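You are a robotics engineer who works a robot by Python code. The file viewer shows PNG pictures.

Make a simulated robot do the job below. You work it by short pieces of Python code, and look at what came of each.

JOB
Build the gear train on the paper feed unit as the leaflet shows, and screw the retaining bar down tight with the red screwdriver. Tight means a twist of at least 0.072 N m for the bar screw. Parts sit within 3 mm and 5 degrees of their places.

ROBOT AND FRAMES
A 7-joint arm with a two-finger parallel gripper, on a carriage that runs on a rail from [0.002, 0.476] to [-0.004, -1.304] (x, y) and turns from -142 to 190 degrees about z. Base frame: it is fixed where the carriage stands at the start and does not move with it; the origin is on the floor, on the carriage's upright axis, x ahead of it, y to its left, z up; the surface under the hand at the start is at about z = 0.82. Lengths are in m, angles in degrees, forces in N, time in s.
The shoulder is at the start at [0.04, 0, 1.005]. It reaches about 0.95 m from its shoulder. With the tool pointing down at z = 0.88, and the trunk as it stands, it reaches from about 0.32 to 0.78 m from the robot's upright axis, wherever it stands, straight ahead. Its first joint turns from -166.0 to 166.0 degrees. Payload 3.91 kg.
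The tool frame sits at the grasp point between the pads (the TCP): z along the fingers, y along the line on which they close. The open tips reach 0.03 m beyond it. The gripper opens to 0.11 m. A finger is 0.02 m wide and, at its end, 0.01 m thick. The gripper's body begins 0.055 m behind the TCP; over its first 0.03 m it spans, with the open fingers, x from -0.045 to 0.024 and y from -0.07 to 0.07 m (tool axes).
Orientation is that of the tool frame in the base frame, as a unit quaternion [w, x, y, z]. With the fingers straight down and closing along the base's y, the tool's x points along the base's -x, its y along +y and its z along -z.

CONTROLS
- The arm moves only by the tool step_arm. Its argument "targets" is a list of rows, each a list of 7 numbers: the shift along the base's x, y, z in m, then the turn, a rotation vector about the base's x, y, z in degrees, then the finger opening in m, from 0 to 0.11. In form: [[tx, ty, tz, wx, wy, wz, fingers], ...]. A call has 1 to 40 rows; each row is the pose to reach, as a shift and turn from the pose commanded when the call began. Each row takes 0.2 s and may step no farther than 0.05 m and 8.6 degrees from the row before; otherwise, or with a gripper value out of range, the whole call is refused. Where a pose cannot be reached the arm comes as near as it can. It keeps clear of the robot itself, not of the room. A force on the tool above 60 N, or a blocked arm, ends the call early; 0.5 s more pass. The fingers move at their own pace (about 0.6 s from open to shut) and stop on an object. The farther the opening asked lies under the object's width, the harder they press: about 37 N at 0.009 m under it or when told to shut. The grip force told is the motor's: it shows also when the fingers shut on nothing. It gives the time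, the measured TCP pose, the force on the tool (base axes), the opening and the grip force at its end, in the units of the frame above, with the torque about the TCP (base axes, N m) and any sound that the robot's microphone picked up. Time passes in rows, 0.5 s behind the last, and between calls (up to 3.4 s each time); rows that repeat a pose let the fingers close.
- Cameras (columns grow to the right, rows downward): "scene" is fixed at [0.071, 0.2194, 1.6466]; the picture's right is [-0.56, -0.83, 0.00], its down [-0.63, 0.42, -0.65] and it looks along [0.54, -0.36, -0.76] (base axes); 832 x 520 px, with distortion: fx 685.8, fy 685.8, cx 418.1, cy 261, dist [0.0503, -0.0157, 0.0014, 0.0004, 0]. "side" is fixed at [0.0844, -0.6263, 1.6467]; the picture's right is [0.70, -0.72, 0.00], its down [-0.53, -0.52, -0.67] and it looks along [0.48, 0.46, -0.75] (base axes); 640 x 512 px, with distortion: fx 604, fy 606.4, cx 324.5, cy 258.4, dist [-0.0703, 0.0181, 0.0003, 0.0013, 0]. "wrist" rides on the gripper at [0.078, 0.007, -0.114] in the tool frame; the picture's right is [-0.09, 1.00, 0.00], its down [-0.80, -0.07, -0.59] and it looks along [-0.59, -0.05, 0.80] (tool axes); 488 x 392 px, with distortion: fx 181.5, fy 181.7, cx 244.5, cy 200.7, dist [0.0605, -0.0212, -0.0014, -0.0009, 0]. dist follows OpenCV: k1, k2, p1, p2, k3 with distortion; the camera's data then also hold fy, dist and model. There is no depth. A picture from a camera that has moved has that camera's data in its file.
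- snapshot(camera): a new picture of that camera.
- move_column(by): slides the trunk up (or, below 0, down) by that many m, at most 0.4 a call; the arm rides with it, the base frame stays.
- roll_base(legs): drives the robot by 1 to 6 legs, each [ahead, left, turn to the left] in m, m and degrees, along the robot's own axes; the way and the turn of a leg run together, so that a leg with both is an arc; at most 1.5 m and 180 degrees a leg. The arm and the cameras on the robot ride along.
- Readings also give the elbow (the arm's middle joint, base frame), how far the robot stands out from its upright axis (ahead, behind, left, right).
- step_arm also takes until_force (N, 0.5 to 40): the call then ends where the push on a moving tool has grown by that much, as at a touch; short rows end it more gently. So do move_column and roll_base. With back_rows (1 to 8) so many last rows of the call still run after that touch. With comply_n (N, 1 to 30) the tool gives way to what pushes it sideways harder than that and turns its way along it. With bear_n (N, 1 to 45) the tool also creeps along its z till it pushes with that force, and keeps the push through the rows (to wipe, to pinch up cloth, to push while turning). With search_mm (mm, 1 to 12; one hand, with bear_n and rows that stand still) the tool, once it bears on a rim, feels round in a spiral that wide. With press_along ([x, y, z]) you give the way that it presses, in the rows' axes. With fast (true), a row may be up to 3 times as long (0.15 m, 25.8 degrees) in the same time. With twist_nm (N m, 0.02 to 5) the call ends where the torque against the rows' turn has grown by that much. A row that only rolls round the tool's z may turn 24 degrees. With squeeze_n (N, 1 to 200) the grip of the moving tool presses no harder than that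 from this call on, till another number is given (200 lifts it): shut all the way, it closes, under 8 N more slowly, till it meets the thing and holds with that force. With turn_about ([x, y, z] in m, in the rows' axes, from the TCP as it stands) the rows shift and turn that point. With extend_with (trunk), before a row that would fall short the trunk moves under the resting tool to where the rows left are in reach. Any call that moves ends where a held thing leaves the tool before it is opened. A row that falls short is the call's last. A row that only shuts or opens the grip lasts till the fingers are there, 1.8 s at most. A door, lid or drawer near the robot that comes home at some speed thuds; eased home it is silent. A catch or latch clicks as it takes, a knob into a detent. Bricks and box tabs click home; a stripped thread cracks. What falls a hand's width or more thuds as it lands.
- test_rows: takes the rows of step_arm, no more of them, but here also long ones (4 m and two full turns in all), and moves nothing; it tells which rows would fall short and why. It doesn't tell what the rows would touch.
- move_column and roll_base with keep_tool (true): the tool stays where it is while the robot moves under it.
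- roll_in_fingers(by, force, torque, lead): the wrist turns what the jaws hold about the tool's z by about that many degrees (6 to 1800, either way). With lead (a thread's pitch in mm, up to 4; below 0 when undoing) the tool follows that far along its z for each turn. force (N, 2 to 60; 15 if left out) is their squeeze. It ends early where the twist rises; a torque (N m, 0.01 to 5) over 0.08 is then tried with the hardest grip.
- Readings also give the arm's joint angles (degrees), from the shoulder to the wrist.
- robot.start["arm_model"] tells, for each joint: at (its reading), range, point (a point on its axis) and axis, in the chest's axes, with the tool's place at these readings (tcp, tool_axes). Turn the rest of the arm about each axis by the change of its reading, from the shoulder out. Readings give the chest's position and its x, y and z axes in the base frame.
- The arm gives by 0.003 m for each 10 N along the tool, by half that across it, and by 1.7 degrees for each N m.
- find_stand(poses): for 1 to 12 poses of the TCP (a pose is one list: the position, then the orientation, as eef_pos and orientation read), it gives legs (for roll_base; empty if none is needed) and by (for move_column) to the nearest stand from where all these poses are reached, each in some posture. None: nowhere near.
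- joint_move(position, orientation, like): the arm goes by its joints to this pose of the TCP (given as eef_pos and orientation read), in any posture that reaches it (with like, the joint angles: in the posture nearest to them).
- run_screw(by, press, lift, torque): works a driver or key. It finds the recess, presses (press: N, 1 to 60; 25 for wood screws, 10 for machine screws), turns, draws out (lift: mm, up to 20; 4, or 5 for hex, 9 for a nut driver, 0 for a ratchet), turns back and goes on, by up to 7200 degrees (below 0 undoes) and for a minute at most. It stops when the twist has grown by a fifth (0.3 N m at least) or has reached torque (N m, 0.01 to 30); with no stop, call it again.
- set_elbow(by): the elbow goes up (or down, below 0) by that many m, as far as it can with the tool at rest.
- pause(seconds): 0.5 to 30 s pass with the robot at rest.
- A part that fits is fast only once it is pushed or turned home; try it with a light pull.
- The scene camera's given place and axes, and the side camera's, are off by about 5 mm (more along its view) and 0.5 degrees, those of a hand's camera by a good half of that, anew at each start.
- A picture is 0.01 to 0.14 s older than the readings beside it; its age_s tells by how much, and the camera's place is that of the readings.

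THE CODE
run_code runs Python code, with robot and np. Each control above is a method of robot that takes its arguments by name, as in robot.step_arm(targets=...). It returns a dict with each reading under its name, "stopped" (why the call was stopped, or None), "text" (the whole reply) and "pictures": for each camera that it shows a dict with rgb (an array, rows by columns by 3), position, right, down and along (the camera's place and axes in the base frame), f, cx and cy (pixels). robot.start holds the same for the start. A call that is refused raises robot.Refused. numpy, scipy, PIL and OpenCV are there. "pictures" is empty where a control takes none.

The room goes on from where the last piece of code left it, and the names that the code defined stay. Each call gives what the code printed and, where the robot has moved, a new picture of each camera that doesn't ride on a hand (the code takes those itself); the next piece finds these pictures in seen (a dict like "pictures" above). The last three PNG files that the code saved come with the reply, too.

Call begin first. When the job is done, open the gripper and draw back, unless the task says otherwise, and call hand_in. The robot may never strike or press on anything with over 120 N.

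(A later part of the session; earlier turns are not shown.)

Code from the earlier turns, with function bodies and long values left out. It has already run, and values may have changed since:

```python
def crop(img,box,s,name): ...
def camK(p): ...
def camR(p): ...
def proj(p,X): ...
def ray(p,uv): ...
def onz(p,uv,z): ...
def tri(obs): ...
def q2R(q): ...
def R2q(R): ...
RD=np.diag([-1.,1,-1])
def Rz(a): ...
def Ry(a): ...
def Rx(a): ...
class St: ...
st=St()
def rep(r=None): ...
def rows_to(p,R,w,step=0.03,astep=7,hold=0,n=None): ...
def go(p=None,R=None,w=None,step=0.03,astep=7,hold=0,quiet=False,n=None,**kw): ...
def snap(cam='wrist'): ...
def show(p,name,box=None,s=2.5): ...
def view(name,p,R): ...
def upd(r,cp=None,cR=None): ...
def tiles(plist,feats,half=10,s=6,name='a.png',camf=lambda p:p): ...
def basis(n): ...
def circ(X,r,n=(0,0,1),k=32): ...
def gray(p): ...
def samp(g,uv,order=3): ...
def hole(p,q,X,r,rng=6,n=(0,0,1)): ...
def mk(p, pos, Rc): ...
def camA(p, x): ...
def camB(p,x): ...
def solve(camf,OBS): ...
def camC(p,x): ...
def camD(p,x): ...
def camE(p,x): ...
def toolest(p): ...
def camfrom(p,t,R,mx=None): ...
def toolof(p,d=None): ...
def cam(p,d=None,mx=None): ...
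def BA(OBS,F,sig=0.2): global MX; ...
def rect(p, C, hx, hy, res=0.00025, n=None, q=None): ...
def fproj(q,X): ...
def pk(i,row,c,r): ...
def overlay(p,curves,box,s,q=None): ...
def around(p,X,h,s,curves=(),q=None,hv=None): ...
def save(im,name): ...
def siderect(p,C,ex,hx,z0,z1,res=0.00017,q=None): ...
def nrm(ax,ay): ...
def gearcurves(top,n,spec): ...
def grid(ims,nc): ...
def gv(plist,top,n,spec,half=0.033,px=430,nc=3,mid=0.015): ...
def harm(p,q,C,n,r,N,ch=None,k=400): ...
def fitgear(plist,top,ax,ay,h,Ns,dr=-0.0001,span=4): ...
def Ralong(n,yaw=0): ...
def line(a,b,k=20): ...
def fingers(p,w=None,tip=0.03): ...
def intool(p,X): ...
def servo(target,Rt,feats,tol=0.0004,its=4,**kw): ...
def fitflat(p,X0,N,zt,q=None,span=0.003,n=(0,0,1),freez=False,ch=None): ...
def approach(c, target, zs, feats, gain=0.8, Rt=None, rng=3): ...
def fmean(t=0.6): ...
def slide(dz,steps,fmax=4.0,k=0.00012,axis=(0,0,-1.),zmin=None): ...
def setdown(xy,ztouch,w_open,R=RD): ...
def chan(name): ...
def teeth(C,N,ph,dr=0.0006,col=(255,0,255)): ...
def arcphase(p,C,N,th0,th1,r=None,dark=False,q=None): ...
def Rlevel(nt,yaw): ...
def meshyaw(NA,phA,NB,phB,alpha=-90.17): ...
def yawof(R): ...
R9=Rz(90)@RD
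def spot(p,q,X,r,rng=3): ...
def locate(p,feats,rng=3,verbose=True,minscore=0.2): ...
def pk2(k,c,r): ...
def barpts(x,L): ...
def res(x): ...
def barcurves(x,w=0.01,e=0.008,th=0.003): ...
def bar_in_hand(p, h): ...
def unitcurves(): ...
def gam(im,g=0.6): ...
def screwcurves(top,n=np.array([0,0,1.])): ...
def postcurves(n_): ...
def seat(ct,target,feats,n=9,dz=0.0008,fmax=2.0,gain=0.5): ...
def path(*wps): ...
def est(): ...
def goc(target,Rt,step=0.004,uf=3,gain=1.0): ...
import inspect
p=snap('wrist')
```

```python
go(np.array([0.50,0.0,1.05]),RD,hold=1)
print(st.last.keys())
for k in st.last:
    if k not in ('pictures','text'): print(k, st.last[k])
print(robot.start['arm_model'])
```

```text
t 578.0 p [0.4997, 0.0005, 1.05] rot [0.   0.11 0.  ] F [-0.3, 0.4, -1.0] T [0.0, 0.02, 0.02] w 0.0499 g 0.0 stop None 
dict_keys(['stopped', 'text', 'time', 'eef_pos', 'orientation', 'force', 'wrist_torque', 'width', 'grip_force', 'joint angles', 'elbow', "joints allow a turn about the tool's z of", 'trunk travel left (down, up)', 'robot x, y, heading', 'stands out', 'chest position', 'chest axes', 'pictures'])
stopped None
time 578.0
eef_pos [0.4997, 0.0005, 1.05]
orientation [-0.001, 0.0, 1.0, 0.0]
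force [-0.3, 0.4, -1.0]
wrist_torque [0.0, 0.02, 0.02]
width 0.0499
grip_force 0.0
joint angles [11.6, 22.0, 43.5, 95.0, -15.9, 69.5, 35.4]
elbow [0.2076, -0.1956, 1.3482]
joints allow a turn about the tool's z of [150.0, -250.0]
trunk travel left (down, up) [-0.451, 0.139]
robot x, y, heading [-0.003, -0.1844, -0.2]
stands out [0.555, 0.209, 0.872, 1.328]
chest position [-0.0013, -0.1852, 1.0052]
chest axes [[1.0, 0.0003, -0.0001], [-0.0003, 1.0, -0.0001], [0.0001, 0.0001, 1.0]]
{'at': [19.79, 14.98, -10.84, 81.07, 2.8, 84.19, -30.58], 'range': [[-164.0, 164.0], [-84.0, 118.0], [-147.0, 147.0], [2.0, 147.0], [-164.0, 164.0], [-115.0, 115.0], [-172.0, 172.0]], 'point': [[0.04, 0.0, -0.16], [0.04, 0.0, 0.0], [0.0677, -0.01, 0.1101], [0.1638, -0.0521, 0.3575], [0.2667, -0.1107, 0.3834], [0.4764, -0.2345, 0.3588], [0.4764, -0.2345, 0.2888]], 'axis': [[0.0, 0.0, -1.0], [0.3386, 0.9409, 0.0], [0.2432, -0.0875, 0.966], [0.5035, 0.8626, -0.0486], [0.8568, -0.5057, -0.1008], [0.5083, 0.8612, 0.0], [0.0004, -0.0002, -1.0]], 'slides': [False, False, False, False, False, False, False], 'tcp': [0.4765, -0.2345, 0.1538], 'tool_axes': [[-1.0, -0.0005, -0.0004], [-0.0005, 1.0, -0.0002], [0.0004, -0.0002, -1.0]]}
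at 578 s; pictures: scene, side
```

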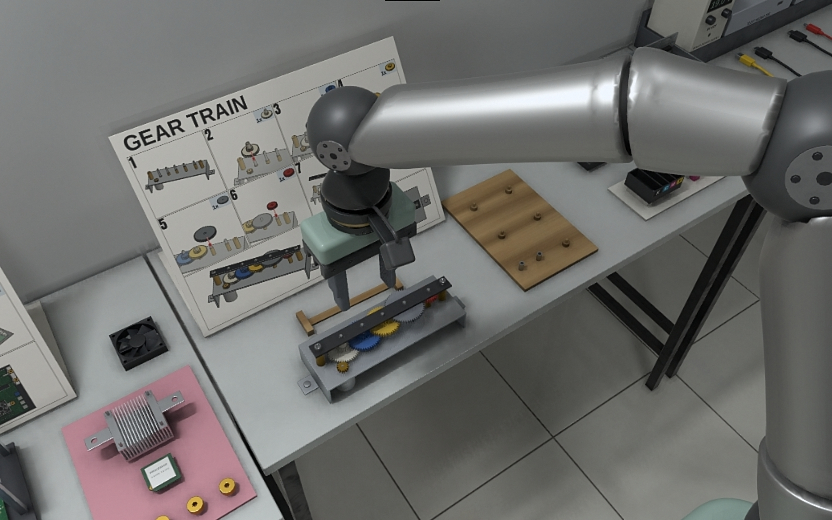

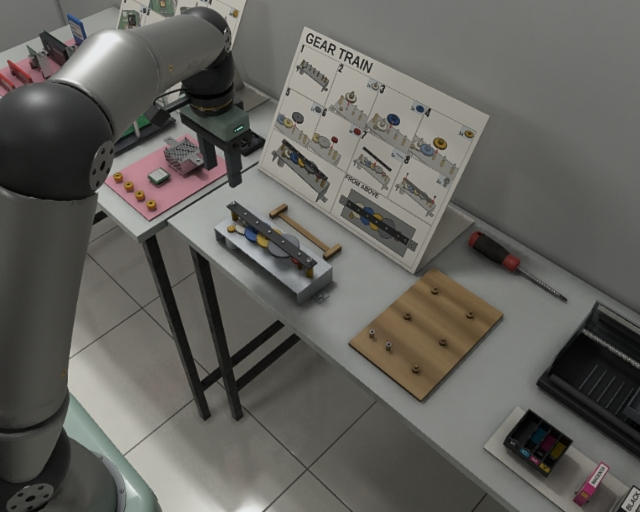

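```python
go(np.array([0.50,-0.185,1.05]),RD,hold=1)
r=robot.roll_base(legs=[[0,-0.17,0]]); upd(r); rep(r)
print(r['robot x, y, heading'], r['joint angles'])
for th in (10,14,18,22):
    R=Ry(-th)@R9
    g=np.array([0.832,-0.345,0.835])
    tcp=g-0.024*R[:,2]
    try:
        t=robot.test_rows(targets=path((np.array([0.7,-0.345,1.0]),R),(tcp+np.array([0,0,0.08]),R),(tcp,R)))
        print(th,R[:,2],tcp,t['text'][:400])
    except Exception as e: print(th,e)
```

```text
t 579.9 p [0.5006, -0.1855, 1.0521] rot [ 0.    0.11 -0.11] F [0.6, -0.2, 0.6] T [0.01, -0.02, 0.0] w 0.0499 g 0.0 stop None 
t 581.5 p [0.4984, -0.3518, 1.0524] rot [ 0.    0.11 -0.11] F [0.0, 0.6, 0.0] T [0.02, -0.01, 0.01] w 0.0499 g 0.1 stop None 
[-0.0025, -0.3542, 0.0] [33.6, 15.0, 39.9, 102.1, -10.4, 66.8, 9.4]
10 [ 0.1736  0.     -0.9848] [ 0.8278 -0.345   0.8586] would fall short: row 2, 3 (row 2: the arm is stretched; short by 0.024 m and 0.0 degrees; no clear posture reaches the last pose from here; it does with the tool turned by [0.0, -30.0, 0.0] degrees about the base axes; with extend_with the robot looks for a place from which the rows are in reach)
14 [ 0.2419  0.     -0.9703] [ 0.8262 -0.345   0.8583] would fall short: row 2 (row 2: the arm is stretched; short by 0.006 m and 0.0 degrees; another posture of the arm reaches the last pose; with extend_with the robot looks for a place from which the rows are in reach)
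18 [ 0.309   0.     -0.9511] [ 0.8246 -0.345   0.8578] every row is in reach
22 [ 0.3746  0.     -0.9272] [ 0.823  -0.345   0.8573] every row is in reach
at 582 s; pictures: scene, side
```

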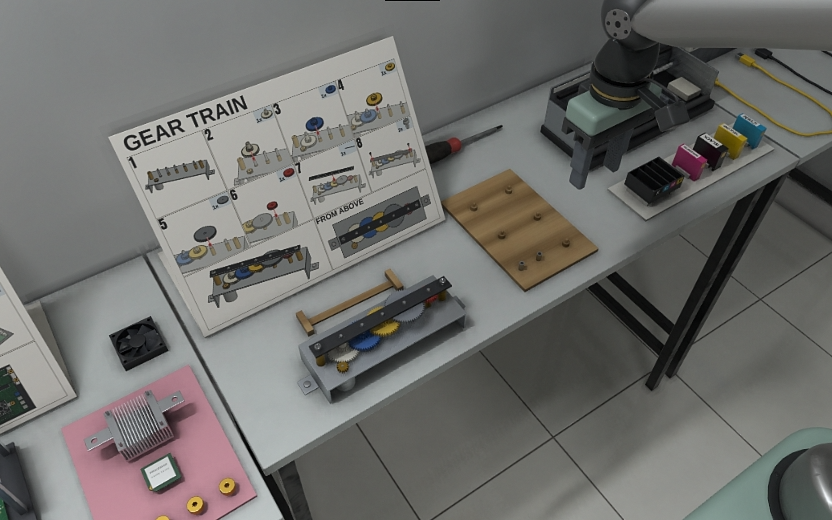

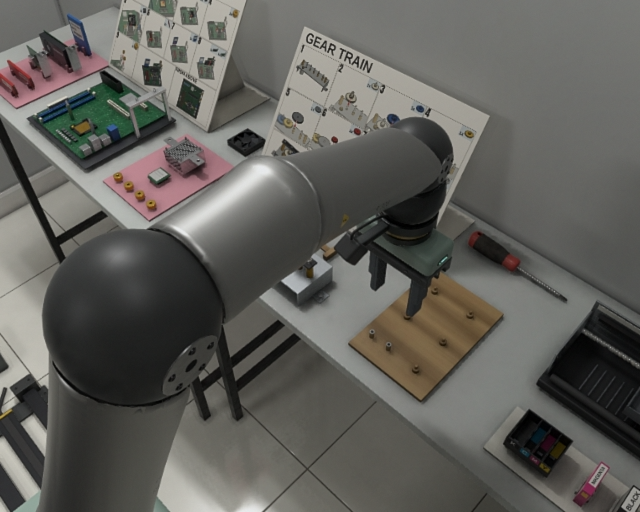

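```python
go(np.array([0.70,-0.37,0.95]),Ry(-15)@RD,w=0.11,hold=2)
v1=snap('wrist'); show(v1,'w0.png',(0,0,488,392),2)
go(np.array([0.78,-0.37,0.91]),Ry(-18)@RD,w=0.11,hold=2)
v2=snap('wrist'); show(v2,'w1.png',(0,0,488,392),2)
```

```text
t 584.2 p [0.699, -0.3712, 0.9518] rot [  0.   -14.93   0.  ] F [-0.6, -0.7, 0.0] T [-0.04, 0.03, 0.02] w 0.1096 g 0.0 stop None 
t 585.3 p [0.7797, -0.3696, 0.911] rot [  0.23 -17.72   0.12] F [0.3, 0.7, -0.5] T [0.02, 0.0, -0.02] w 0.1096 g 0.2 stop None
at 585 s; pictures: scene, side, w0.png, w1.png
```

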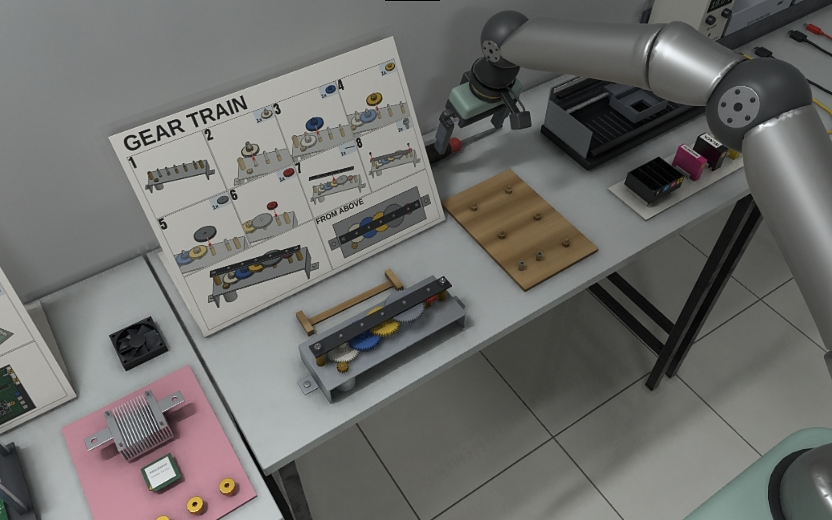

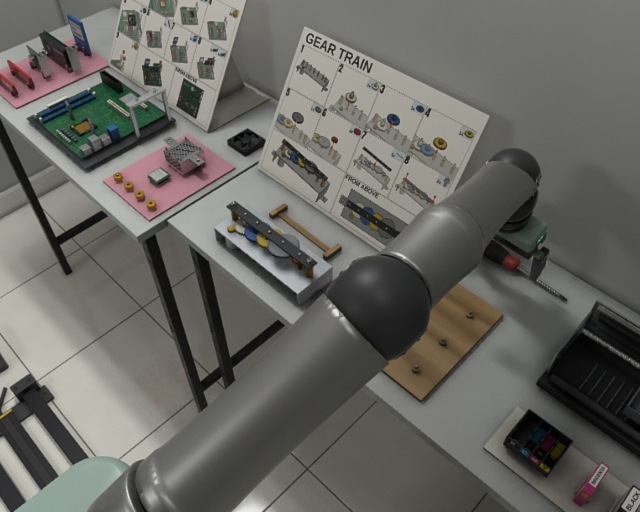

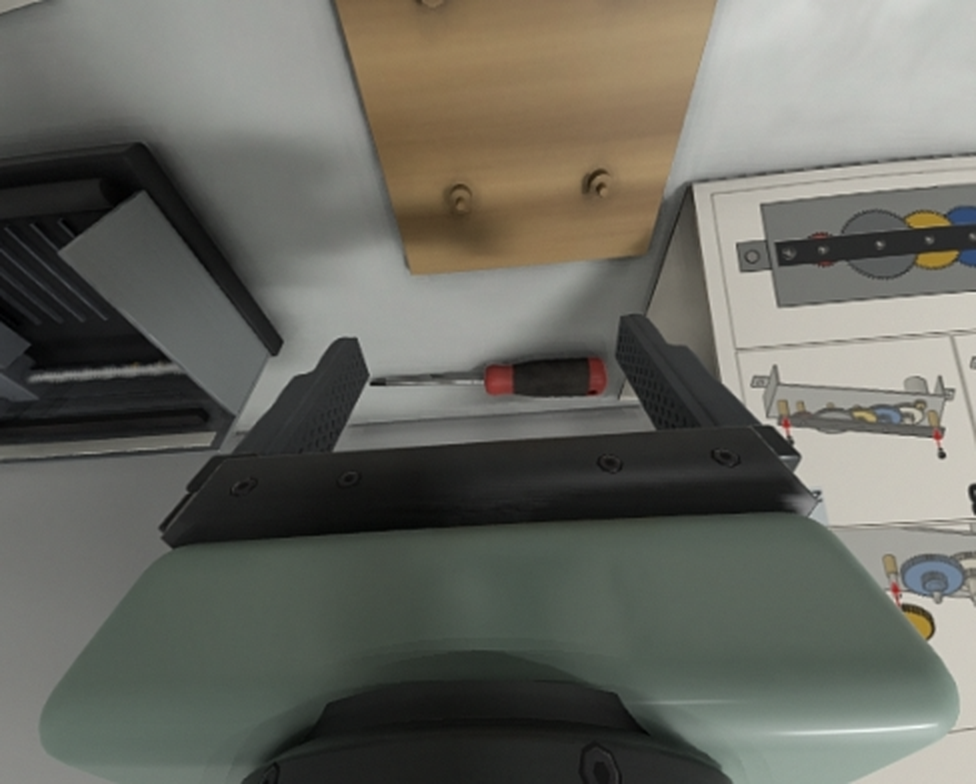

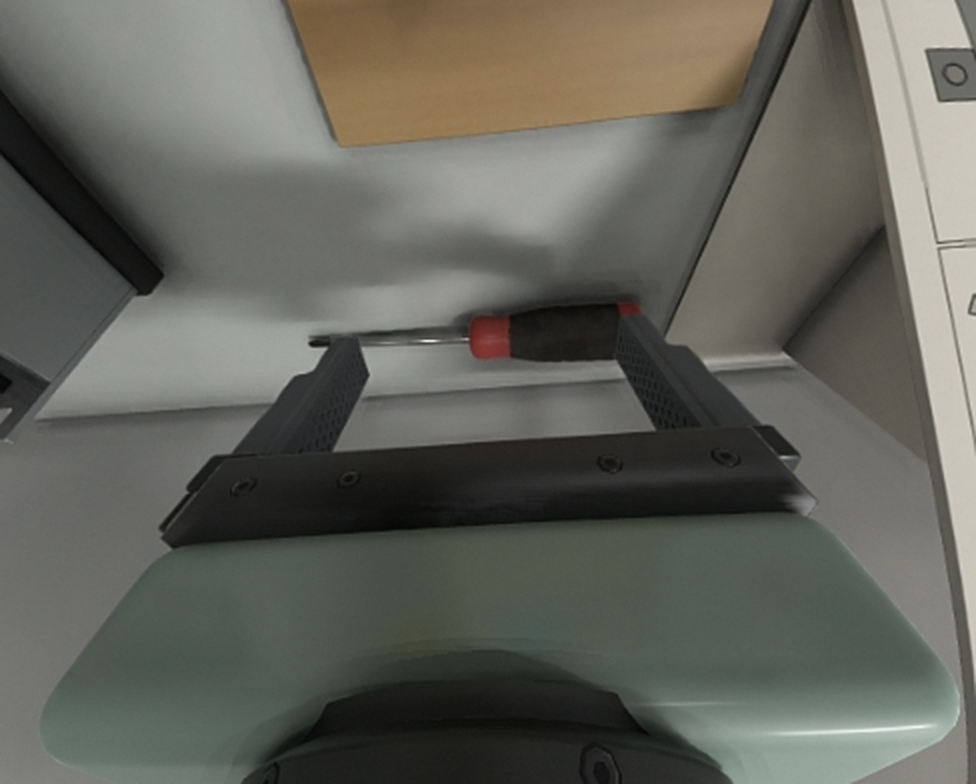

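```python
go(np.array([0.815,-0.37,0.905]),Ry(-18)@RD,w=0.11,hold=2)
v3=snap('wrist'); show(v3,'w0.png',(130,80,370,220),5)
go(np.array([0.79,-0.37,0.92]),Ry(-18)@RD,w=0.08,hold=1)
go(np.array([0.79,-0.37,0.92]),Ry(-18)@R9,w=0.08,hold=1)
go(np.array([0.81,-0.345,0.905]),Ry(-18)@R9,w=0.08,hold=2)
print(st.last['joint angles'])
v4=snap('wrist'); show(v4,'w1.png',(0,0,488,392),2)
show(v1,'w2.png',(160,150,330,220),7)
```

```text
t 586.3 p [0.8156, -0.3701, 0.9035] rot [ -0.23 -17.95   0.  ] F [-0.4, 0.9, 0.8] T [-0.02, 0.0, -0.05] w 0.1096 g 0.0 stop None 
t 587.6 p [0.7901, -0.3713, 0.9166] rot [  0.   -17.95   0.12] F [-0.1, -0.4, 0.1] T [0.0, 0.03, 0.0] w 0.0961 g 0.2 stop None 
t 590.8 p [0.7914, -0.3702, 0.9193] rot [-14.06 -14.06  89.44] F [-0.3, 0.8, 0.6] T [-0.01, 0.01, 0.0] w 0.0797 g 0.1 stop None 
t 591.6 p [0.8119, -0.3438, 0.9037] rot [-14.3  -13.92  89.28] F [-0.5, 0.0, 0.6] T [-0.04, -0.01, -0.03] w 0.0797 g 0.2 stop None 
[13.1, 66.5, 41.7, 43.0, -43.4, 62.7, -74.2]
at 592 s; pictures: scene, side, w0.png, w1.png, w2.png
```

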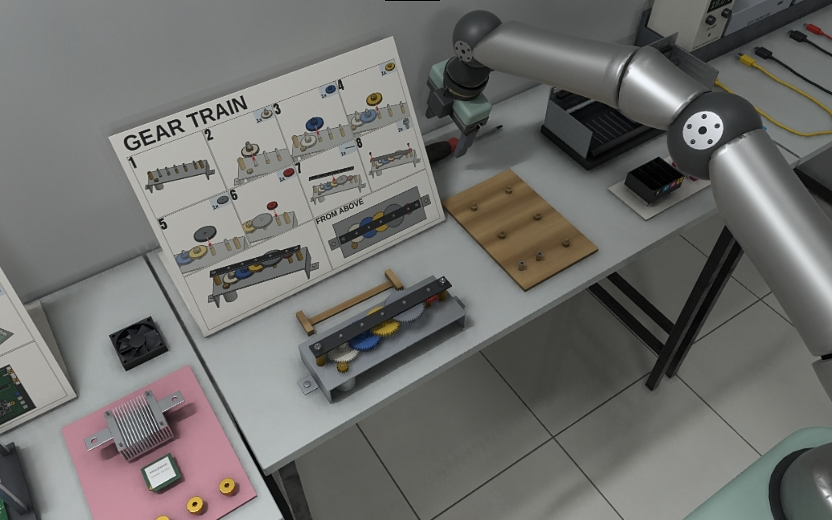

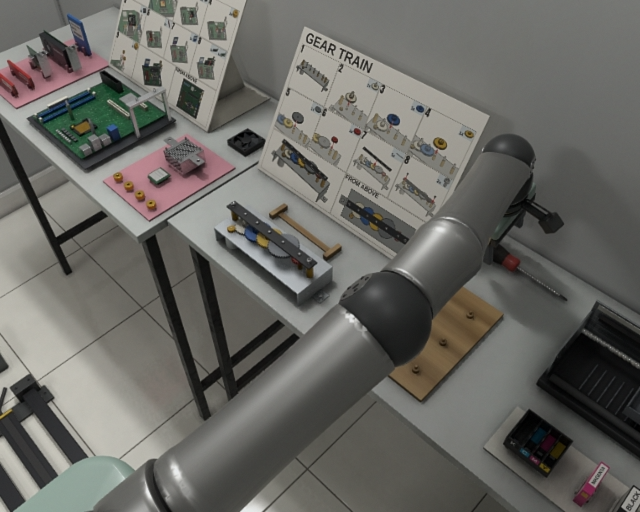

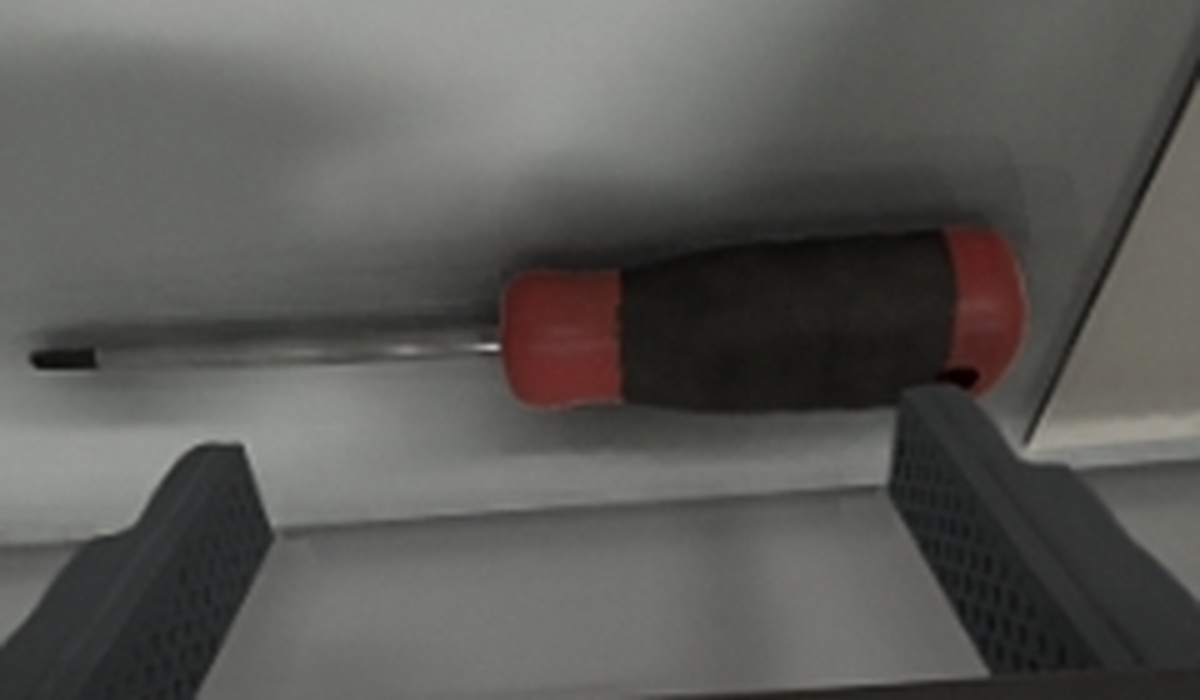

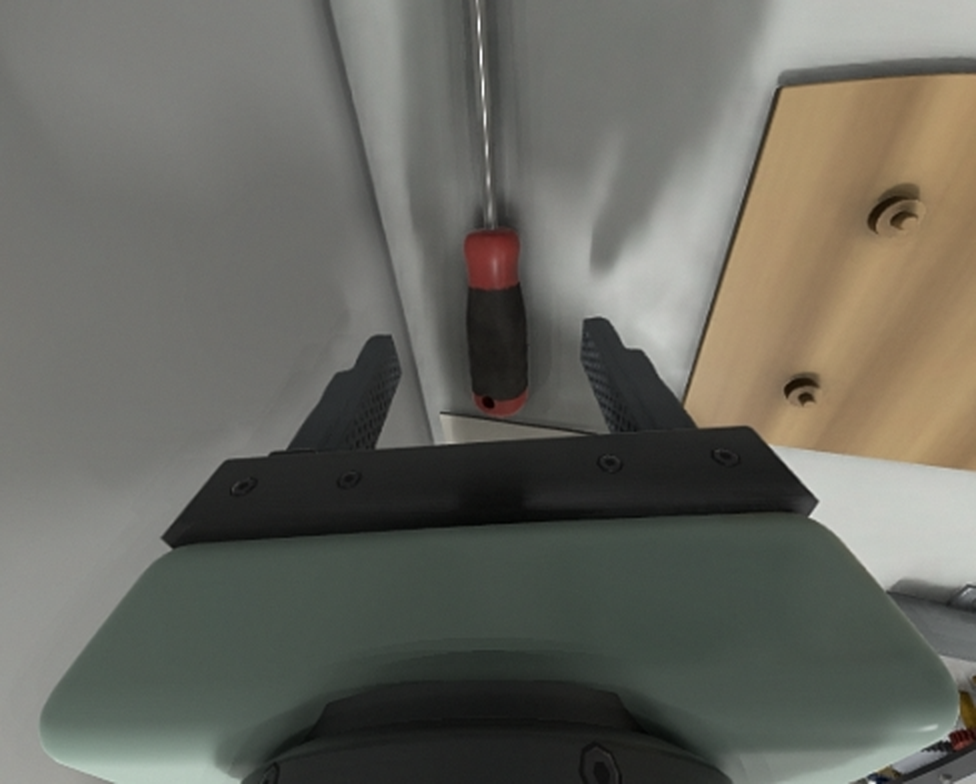

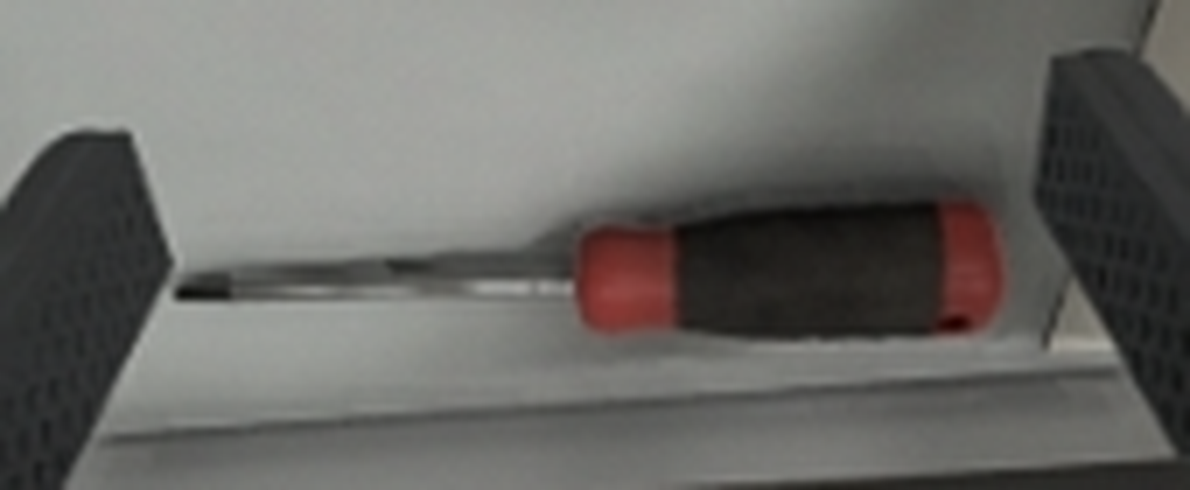

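```python
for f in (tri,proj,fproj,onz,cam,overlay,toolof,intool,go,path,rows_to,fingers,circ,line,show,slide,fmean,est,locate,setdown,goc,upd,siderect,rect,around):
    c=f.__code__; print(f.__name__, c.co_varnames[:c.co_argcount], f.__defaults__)
print(cam(v1).keys())
show(v4,'w1.png',(200,0,290,220),5)
show(v2,'w2.png',(140,130,340,200),6)
```

```text
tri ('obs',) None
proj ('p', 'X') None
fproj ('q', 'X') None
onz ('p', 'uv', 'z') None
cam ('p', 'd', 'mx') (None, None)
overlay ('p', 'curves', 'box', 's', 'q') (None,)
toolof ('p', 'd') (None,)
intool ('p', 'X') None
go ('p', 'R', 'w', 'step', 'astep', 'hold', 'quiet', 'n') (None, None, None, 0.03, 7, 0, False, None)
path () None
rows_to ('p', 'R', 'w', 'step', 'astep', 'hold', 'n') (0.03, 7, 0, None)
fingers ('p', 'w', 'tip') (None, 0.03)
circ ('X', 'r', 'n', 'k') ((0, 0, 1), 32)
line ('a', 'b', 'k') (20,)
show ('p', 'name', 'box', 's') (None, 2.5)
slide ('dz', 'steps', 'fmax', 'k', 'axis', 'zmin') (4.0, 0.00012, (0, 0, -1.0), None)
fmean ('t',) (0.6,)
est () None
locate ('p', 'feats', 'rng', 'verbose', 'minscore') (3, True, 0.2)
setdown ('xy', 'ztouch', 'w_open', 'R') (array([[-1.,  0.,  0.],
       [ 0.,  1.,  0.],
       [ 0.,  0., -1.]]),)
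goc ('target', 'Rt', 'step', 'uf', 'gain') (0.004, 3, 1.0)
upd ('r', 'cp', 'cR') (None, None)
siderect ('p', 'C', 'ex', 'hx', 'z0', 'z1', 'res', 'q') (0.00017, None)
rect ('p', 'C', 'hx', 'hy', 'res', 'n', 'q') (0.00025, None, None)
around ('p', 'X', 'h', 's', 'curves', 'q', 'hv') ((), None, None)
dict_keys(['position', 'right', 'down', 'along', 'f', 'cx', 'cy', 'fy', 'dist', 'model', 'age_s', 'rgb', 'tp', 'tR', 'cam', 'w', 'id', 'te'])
at 592 s; pictures: w1.png, w2.png
```

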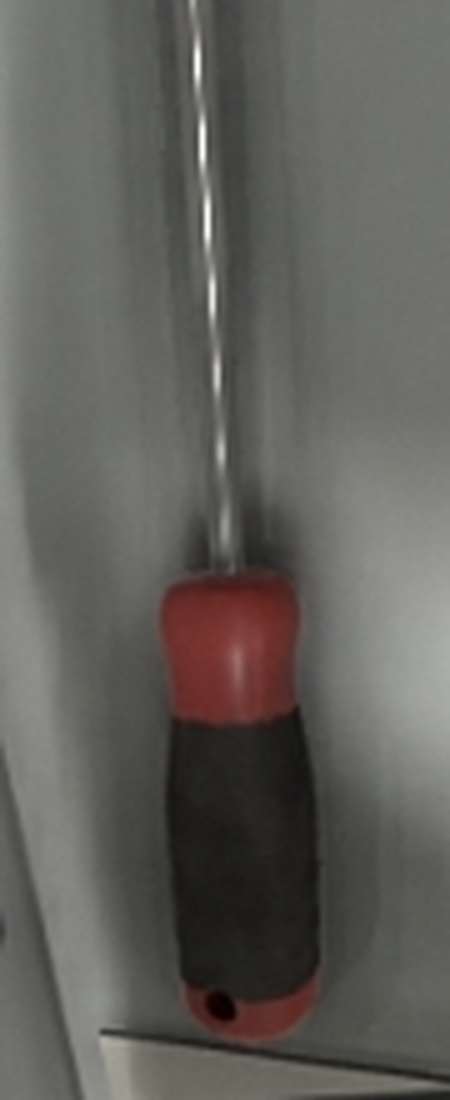

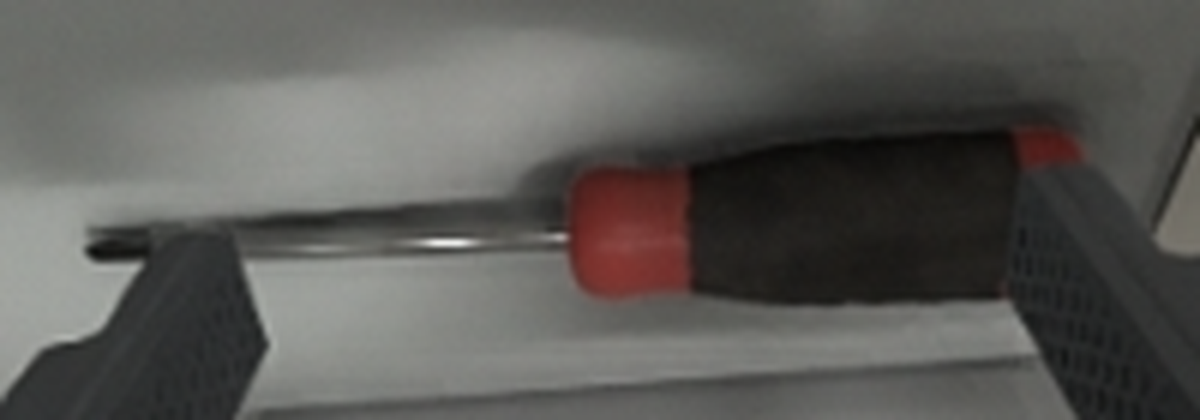

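```python
from scipy.optimize import least_squares
def px(box,s,U,V): return np.array([box[0]+U/s-0.5, box[1]+V/s-0.5])
def ray(p,uv):
    q=cam(p); X=onz(q,uv,0.5); d=X-q['position']; 
    if d@np.array(q['along'])<0: d=-d
    return np.array(q['position']), d/np.linalg.norm(d)
def tri2(obs):
    A=np.zeros((3,3));b=np.zeros(3);rs=[]
    for p,uv in obs:
        o,d=ray(p,uv); M=np.eye(3)-np.outer(d,d); A+=M;b+=M@o; rs.append((o,M))
    X=np.linalg.solve(A,b); return X,[round(1000*np.linalg.norm(M@(X-o)),2) for o,M in rs]
b1,b2,b3,b4=(160,150),(140,130),(130,80),(200,0)
tip0=tri2([(v1,px(b1,7,174,293)),(v2,px(b2,6,86,251)),(v3,px(b3,5,29,359))]); print(tip0)
col0=tri2([(v1,px(b1,7,577,282)),(v2,px(b2,6,569,234)),(v3,px(b3,5,500,342)),(v4,px(b4,5,228,578))]); print(col0)
but0=tri2([(v1,px(b1,7,1003,266)),(v3,px(b3,5,1027,312))]); print(but0)
# silhouette points in v3 -> (s,r)
def sr(p,uv,A,a):
    o,d=ray(p,uv); n=np.cross(a,d); n/=np.linalg.norm(n); r=(o-A)@n
    t=np.linalg.lstsq(np.c_[a,-d],o-A,rcond=None)[0][0]
    return round(t*1000,1),round(r*1000,1)
A=but0[0]; a=tip0[0]-A; L=np.linalg.norm(a); a/=L; print('L',L,a)
for U,V in [(530,272),(545,408),(590,271),(590,403),(620,268),(622,403),(700,250),(700,411),(780,241),(780,412),(860,235),(860,408),(946,230),(990,232),(60,350),(60,369)]:
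    print((U,V),sr(v3,px(b3,5,U,V),A,a))
for U,V in [(161,610),(300,610),(172,720),(299,706),(166,810),(316,810),(174,920),(320,920),(182,990),(320,975),(208,560),(244,560),(197,0)]:
    print('v4',(U,V),sr(v4,px(b4,5,U,V),A,a))
```

```text
Traceback (most recent call last):
  File "code88", line 4, in ray
    q=cam(p); X=onz(q,uv,0.5); d=X-q['position'];
                ~~~^^^^^^^^^^
  File "code2", line 20, in onz
    d=ray(p,uv); t=(z-p['position'][2])/d[:,2]
  File "code88", line 4, in ray
    q=cam(p); X=onz(q,uv,0.5); d=X-q['position'];
  File "code12", line 19, in cam
    return camfrom(p,*toolof(p,d),mx)
                      ~~~~~~^^^^^
RecursionError: maximum recursion depth exceeded
at 592 s; pictures: none, as the robot has not moved
```

```python
import cv2
def ray(p,uv):
    uv=np.atleast_2d(np.array(uv,float))
    K=np.array([[p['f'],0,p['cx']],[0,p.get('fy',p['f']),p['cy']],[0,0,1.]])
    xy=cv2.undistortPointsIter(uv.reshape(-1,1,2),K,np.array(p['dist'],float),None,None,(cv2.TERM_CRITERIA_COUNT|cv2.TERM_CRITERIA_EPS,50,1e-9)).reshape(-1,2)
    d=xy[:,:1]*np.array(p['right'])+xy[:,1:]*np.array(p['down'])+np.array(p['along'])
    return d/np.linalg.norm(d,axis=1,keepdims=True)
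def oray(p,uv):
    q=cam(p) if p.get('cam','')=='wrist' else p
    return np.array(q['position']), ray(q,uv)[0]
q=cam(v3); X=np.array([0.83,-0.45,0.83]); uv=proj(q,X); print(uv,onz(q,uv,0.83), v3['cam'])
def tri2(obs):
    A=np.zeros((3,3));b=np.zeros(3);rs=[]
    for p,uv in obs:
        o,d=oray(p,uv); M=np.eye(3)-np.outer(d,d); A+=M;b+=M@o; rs.append((o,M))
    X=np.linalg.solve(A,b); return X,[round(1000*np.linalg.norm(M@(X-o)),2) for o,M in rs]
tip0=tri2([(v1,px(b1,7,174,293)),(v2,px(b2,6,86,251)),(v3,px(b3,5,29,359))]); print(tip0)
col0=tri2([(v1,px(b1,7,577,282)),(v2,px(b2,6,569,234)),(v3,px(b3,5,500,342)),(v4,px(b4,5,228,578))]); print(col0)
but0=tri2([(v1,px(b1,7,1003,266)),(v3,px(b3,5,1027,312))]); print(but0)
def sr(p,uv,A,a):
    o,d=oray(p,uv); n=np.cross(a,d); n/=np.linalg.norm(n); r=(o-A)@n
    t=np.linalg.lstsq(np.c_[a,-d],o-A,rcond=None)[0][0]
    return round(t*1000,1),round(r*1000,1)
A=but0[0]; a=tip0[0]-A; L=np.linalg.norm(a); a/=L; print('L',L,a)
for U,V in [(530,272),(545,408),(590,271),(590,403),(620,268),(622,403),(700,250),(700,411),(780,241),(780,412),(860,235),(860,408),(946,230),(990,232),(60,350),(60,369)]:
    print((U,V),sr(v3,px(b3,5,U,V),A,a))
for U,V in [(161,610),(300,610),(172,720),(299,706),(166,810),(316,810),(174,920),(320,920),(182,990),(320,975),(208,560),(244,560),(197,0)]:
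    print('v4',(U,V),sr(v4,px(b4,5,U,V),A,a))
```

```text
[[168.2072 150.9833]] [[ 0.83 -0.45  0.83]] wrist
(array([ 0.8296, -0.4856,  0.8267]), [np.float64(0.89), np.float64(0.38), np.float64(0.63)])
(array([ 0.829 , -0.3832,  0.8334]), [np.float64(0.89), np.float64(0.27), np.float64(1.09), np.float64(1.45)])
(array([ 0.8287, -0.2806,  0.8384]), [np.float64(0.92), np.float64(0.92)])
L 0.2052626637259435 [ 0.0044 -0.9984 -0.0572]
(530, 272) (np.float64(96.7), np.float64(-12.5))
(545, 408) (np.float64(95.2), np.float64(14.3))
(590, 271) (np.float64(84.5), np.float64(-12.1))
(590, 403) (np.float64(85.6), np.float64(13.7))
(620, 268) (np.float64(78.5), np.float64(-12.3))
(622, 403) (np.float64(78.9), np.float64(14.0))
(700, 250) (np.float64(62.6), np.float64(-14.7))
(700, 411) (np.float64(62.7), np.float64(16.3))
(780, 241) (np.float64(47.1), np.float64(-15.4))
(780, 412) (np.float64(46.4), np.float64(17.3))
(860, 235) (np.float64(31.9), np.float64(-15.5))
(860, 408) (np.float64(30.4), np.float64(17.2))
(946, 230) (np.float64(16.0), np.float64(-15.3))
(990, 232) (np.float64(7.8), np.float64(-14.4))
(60, 350) (np.float64(198.6), np.float64(-1.2))
(60, 369) (np.float64(199.5), np.float64(2.6))
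v4 (161, 610) (np.float64(96.9), np.float64(14.0))
v4 (300, 610) (np.float64(95.0), np.float64(-12.6))
v4 (172, 720) (np.float64(76.4), np.float64(14.0))
v4 (299, 706) (np.float64(77.2), np.float64(-11.9))
v4 (166, 810) (np.float64(57.7), np.float64(17.3))
v4 (316, 810) (np.float64(55.2), np.float64(-15.1))
v4 (174, 920) (np.float64(31.3), np.float64(18.3))
v4 (320, 920) (np.float64(28.6), np.float64(-15.6))
v4 (182, 990) (np.float64(12.1), np.float64(18.3))
v4 (320, 975) (np.float64(13.6), np.float64(-15.4))
v4 (208, 560) (np.float64(104.5), np.float64(4.3))
v4 (244, 560) (np.float64(104.1), np.float64(-2.4))
v4 (197, 0) (np.float64(174.0), np.float64(0.1))
at 592 s; pictures: none, as the robot has not moved
```

```python
SD_A0=np.array([0.8299,-0.2806,0.8388]); SD_a0=np.array([0.003,-0.9983,-0.059]); SD_a0/=np.linalg.norm(SD_a0)
PROF=np.array([[0,0.006],[0.003,0.012],[0.008,0.0152],[0.015,0.0163],[0.031,0.0165],[0.047,0.0163],[0.063,0.0155],[0.078,0.013],[0.085,0.0129],[0.096,0.0134],[0.101,0.011],[0.1026,0.003],[0.196,0.003],[0.2053,0.0008]])
def sdcurves(p,A,a):
    q=cam(p) if p.get('cam','')=='wrist' else p
    o=np.array(q['position']); out=[]
    for sg in (1,-1):
        pts=[]
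        for s,r in PROF:
            C=A+s*a; v=o-C; v-=(v@a)*a; D=np.linalg.norm(v); v/=D; n=np.cross(a,v)
            pts.append(C+r*(sg*n*np.sqrt(max(0,1-(r/D)**2))+v*r/D))
        out.append(np.array(pts))
    out.append(circ(A+0.078*a,0.013,a)); 
    return out
RP=Ry(-15.5)@R9
G=SD_A0+0.052*SD_a0; print(G)
tcpP=G-(0.0295-0.006)*RP[:,2]; print(tcpP)
print(robot.test_rows(targets=path((tcpP-0.035*RP[:,2],RP),(tcpP+0.003*RP[:,2],RP)))['text'][:300])
go(tcpP-0.032*RP[:,2],RP,w=0.043,step=0.01,hold=3)
v5=snap('wrist'); save(overlay(v5,sdcurves(v5,SD_A0,SD_a0),(170,0,320,230),5),'w0.png')
print(intool(v5,G), st.last['joint angles'])
```

```text
[ 0.8301 -0.3325  0.8357]
[ 0.8238 -0.3325  0.8584]
every row is in reach
t 593.3 p [0.816, -0.3318, 0.8865] rot [-11.99 -11.99  89.42] F [0.6, 0.1, 0.4] T [0.01, 0.03, 0.01] w 0.0558 g 0.2 stop None 
[ 0.0013 -0.0005  0.0535] [9.9, 70.4, 41.4, 36.0, -42.7, 66.8, -75.9]
at 594 s; pictures: scene, side, w0.png
```

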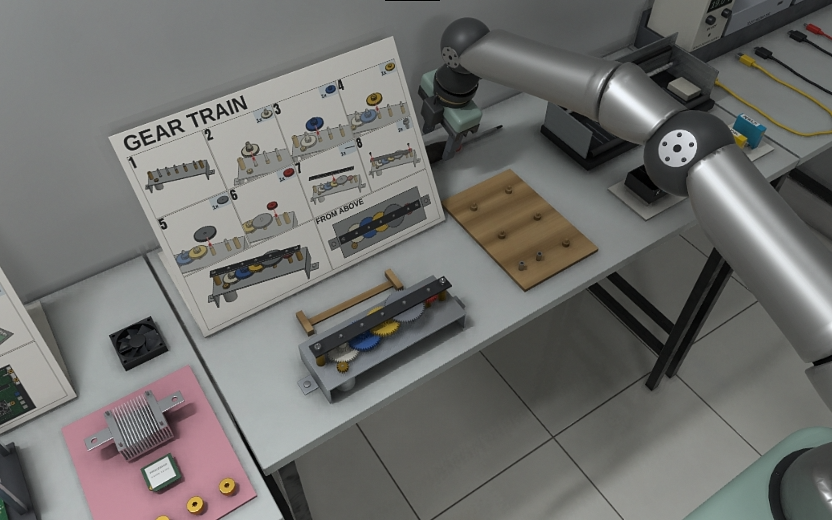

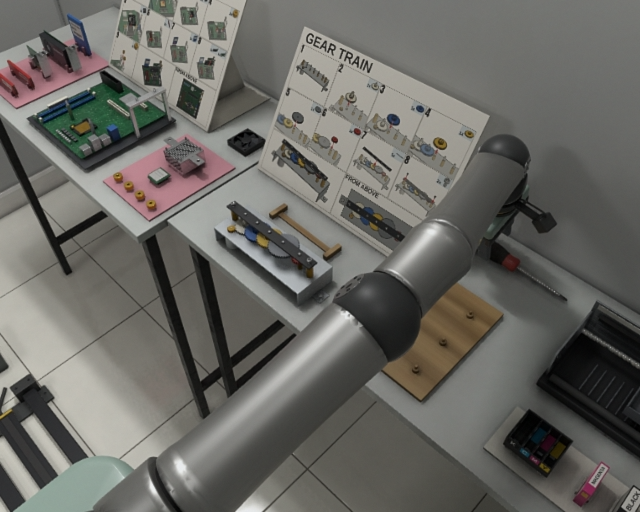

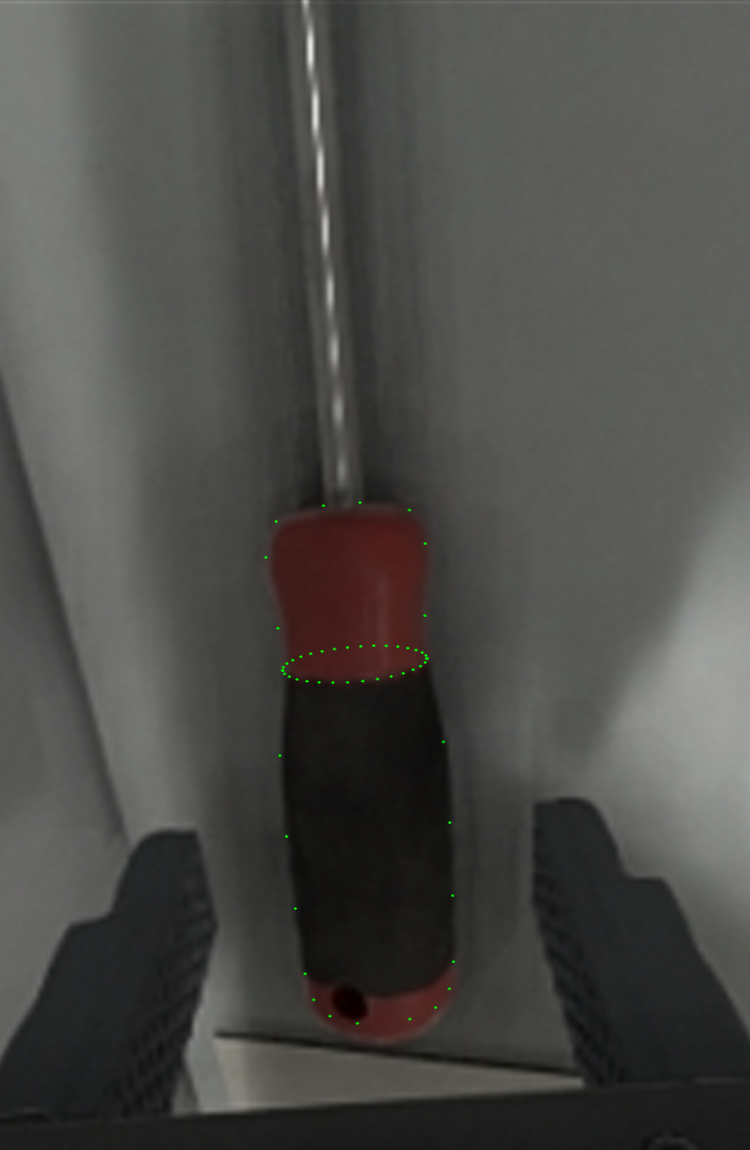

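```python
go(w=0.042,hold=2)
go(tcpP-0.012*RP[:,2],RP,step=0.005,hold=2,until_force=3)
v6=snap('wrist'); print(intool(v6,G))
go(tcpP-0.001*RP[:,2],RP,step=0.002,hold=2,until_force=3)
v7=snap('wrist'); print(intool(v7,G))
save(overlay(v7,sdcurves(v7,SD_A0,SD_a0),(170,60,320,230),6),'w0.png')
```

```text
t 595.1 p [0.8159, -0.3317, 0.8864] rot [-11.99 -11.99  89.42] F [0.4, 0.7, -0.2] T [0.01, 0.0, -0.02] w 0.0441 g 0.1 stop None 
t 596.9 p [0.8198, -0.3316, 0.8686] rot [-12.25 -12.12  89.56] F [-0.8, -0.6, -0.1] T [-0.05, 0.0, 0.01] w 0.0441 g 0.0 stop None 
[ 0.001  -0.0004  0.0339]
t 599.2 p [0.824, -0.3336, 0.8587] rot [-12.12 -12.12  89.57] F [0.7, 0.7, 0.4] T [0.01, -0.03, -0.04] w 0.0429 g 0.0 stop None 
[-0.0006  0.0001  0.0231]
at 599 s; pictures: scene, side, w0.png
```

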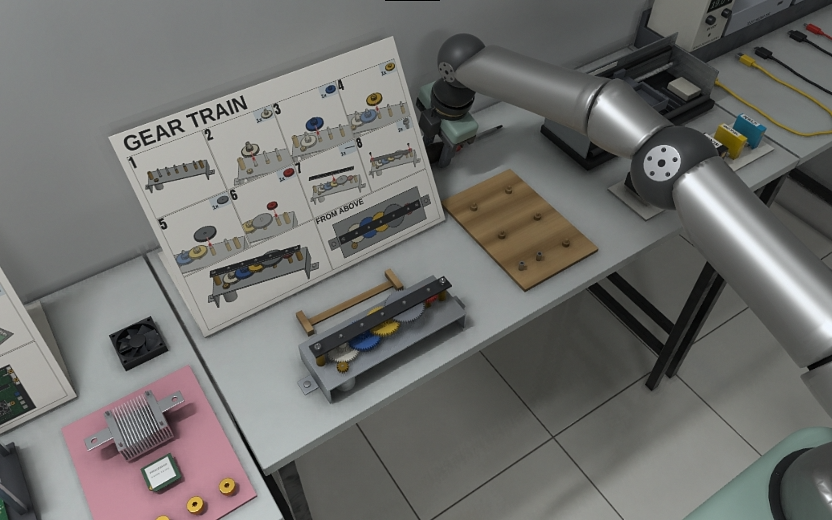

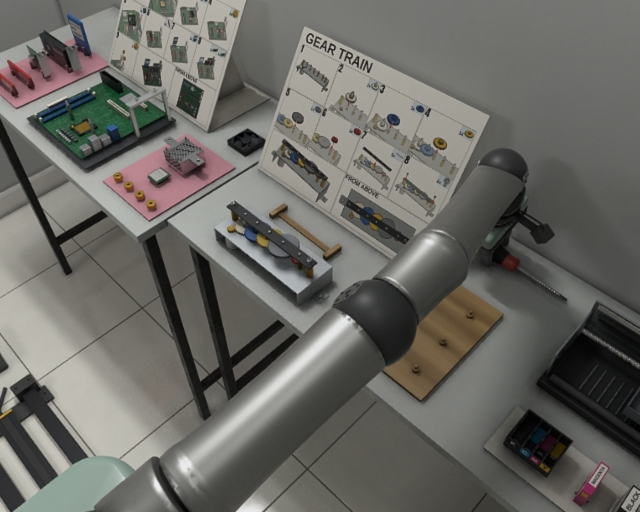

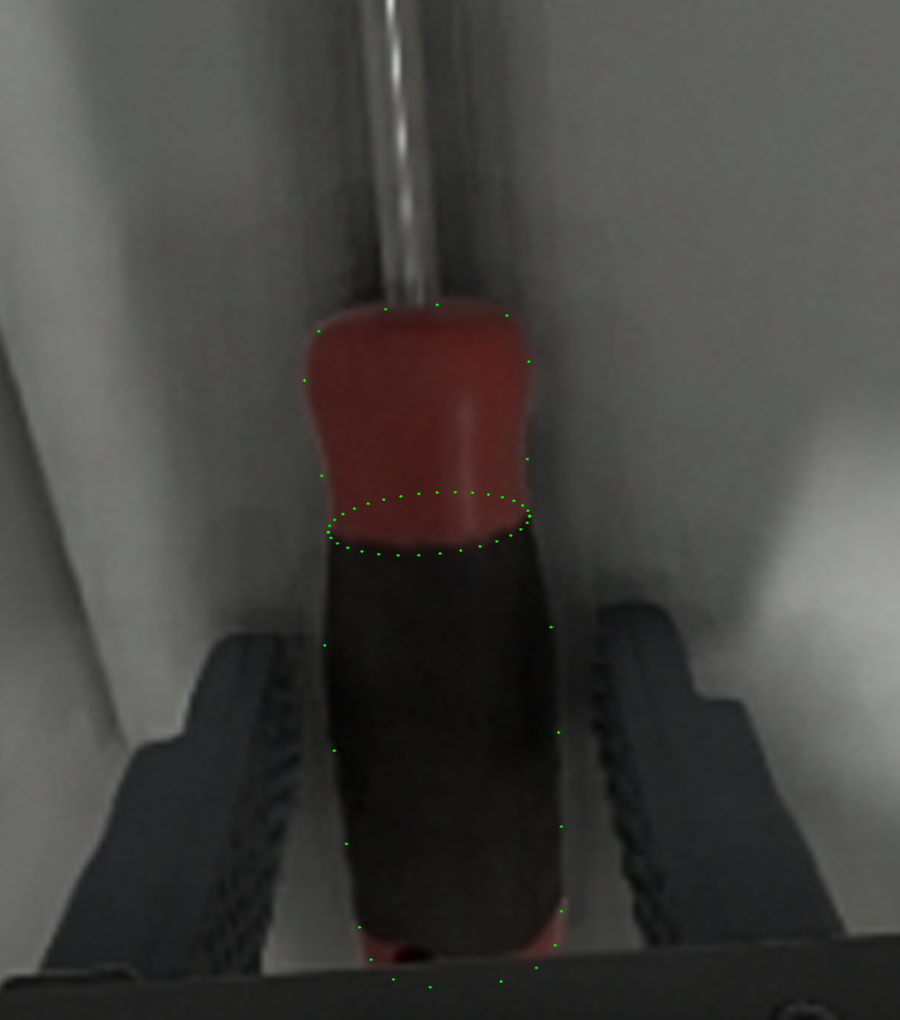

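```python
go(w=0.037,hold=4)
go(tcpP+0.0005*RP[:,2],RP,step=0.0005,hold=2,until_force=2.5)
go(w=0.0,hold=6,squeeze_n=40)
pick_p,pick_R=st.p.copy(),st.R.copy()
v8=snap('wrist')
go(st.cp-0.012*RP[:,2],step=0.003,hold=4)
print(st.last.get('mean force'),st.last['wrist_torque'])
v9=snap('wrist')
Rrel=st.R@pick_R.T
save(overlay(v8,sdcurves(v8,SD_A0,SD_a0),(170,60,320,230),6),'w0.png')
save(overlay(v9,sdcurves(v9,st.p+Rrel@(SD_A0-pick_p),Rrel@SD_a0),(170,60,320,230),6),'w1.png')
```

```text
t 600.4 p [0.824, -0.3336, 0.8587] rot [-12.12 -12.12  89.57] F [-0.2, -0.5, 0.3] T [0.02, 0.0, 0.02] w 0.0368 g 0.0 stop None 
t 601.6 p [0.8232, -0.3311, 0.8576] rot [-12.12 -12.12  89.57] F [-0.4, 0.9, -0.8] T [0.01, 0.01, 0.01] w 0.0368 g 0.1 stop None 
t 603.4 p [0.8231, -0.3311, 0.8573] rot [-12.13 -12.25  89.48] F [-1.4, -0.7, 2.2] T [0.05, 0.0, 0.0] w 0.0331 g 37.5 stop None 
t 605.1 p [0.8227, -0.3313, 0.8686] rot [-12.12 -12.12  89.57] F [-0.5, 0.2, -1.4] T [0.06, 0.01, 0.02] w 0.0331 g 36.5 stop None 
[0.25, 0.11, -0.97] [0.06, 0.01, 0.02]
at 605 s; pictures: scene, side, w0.png, w1.png
```

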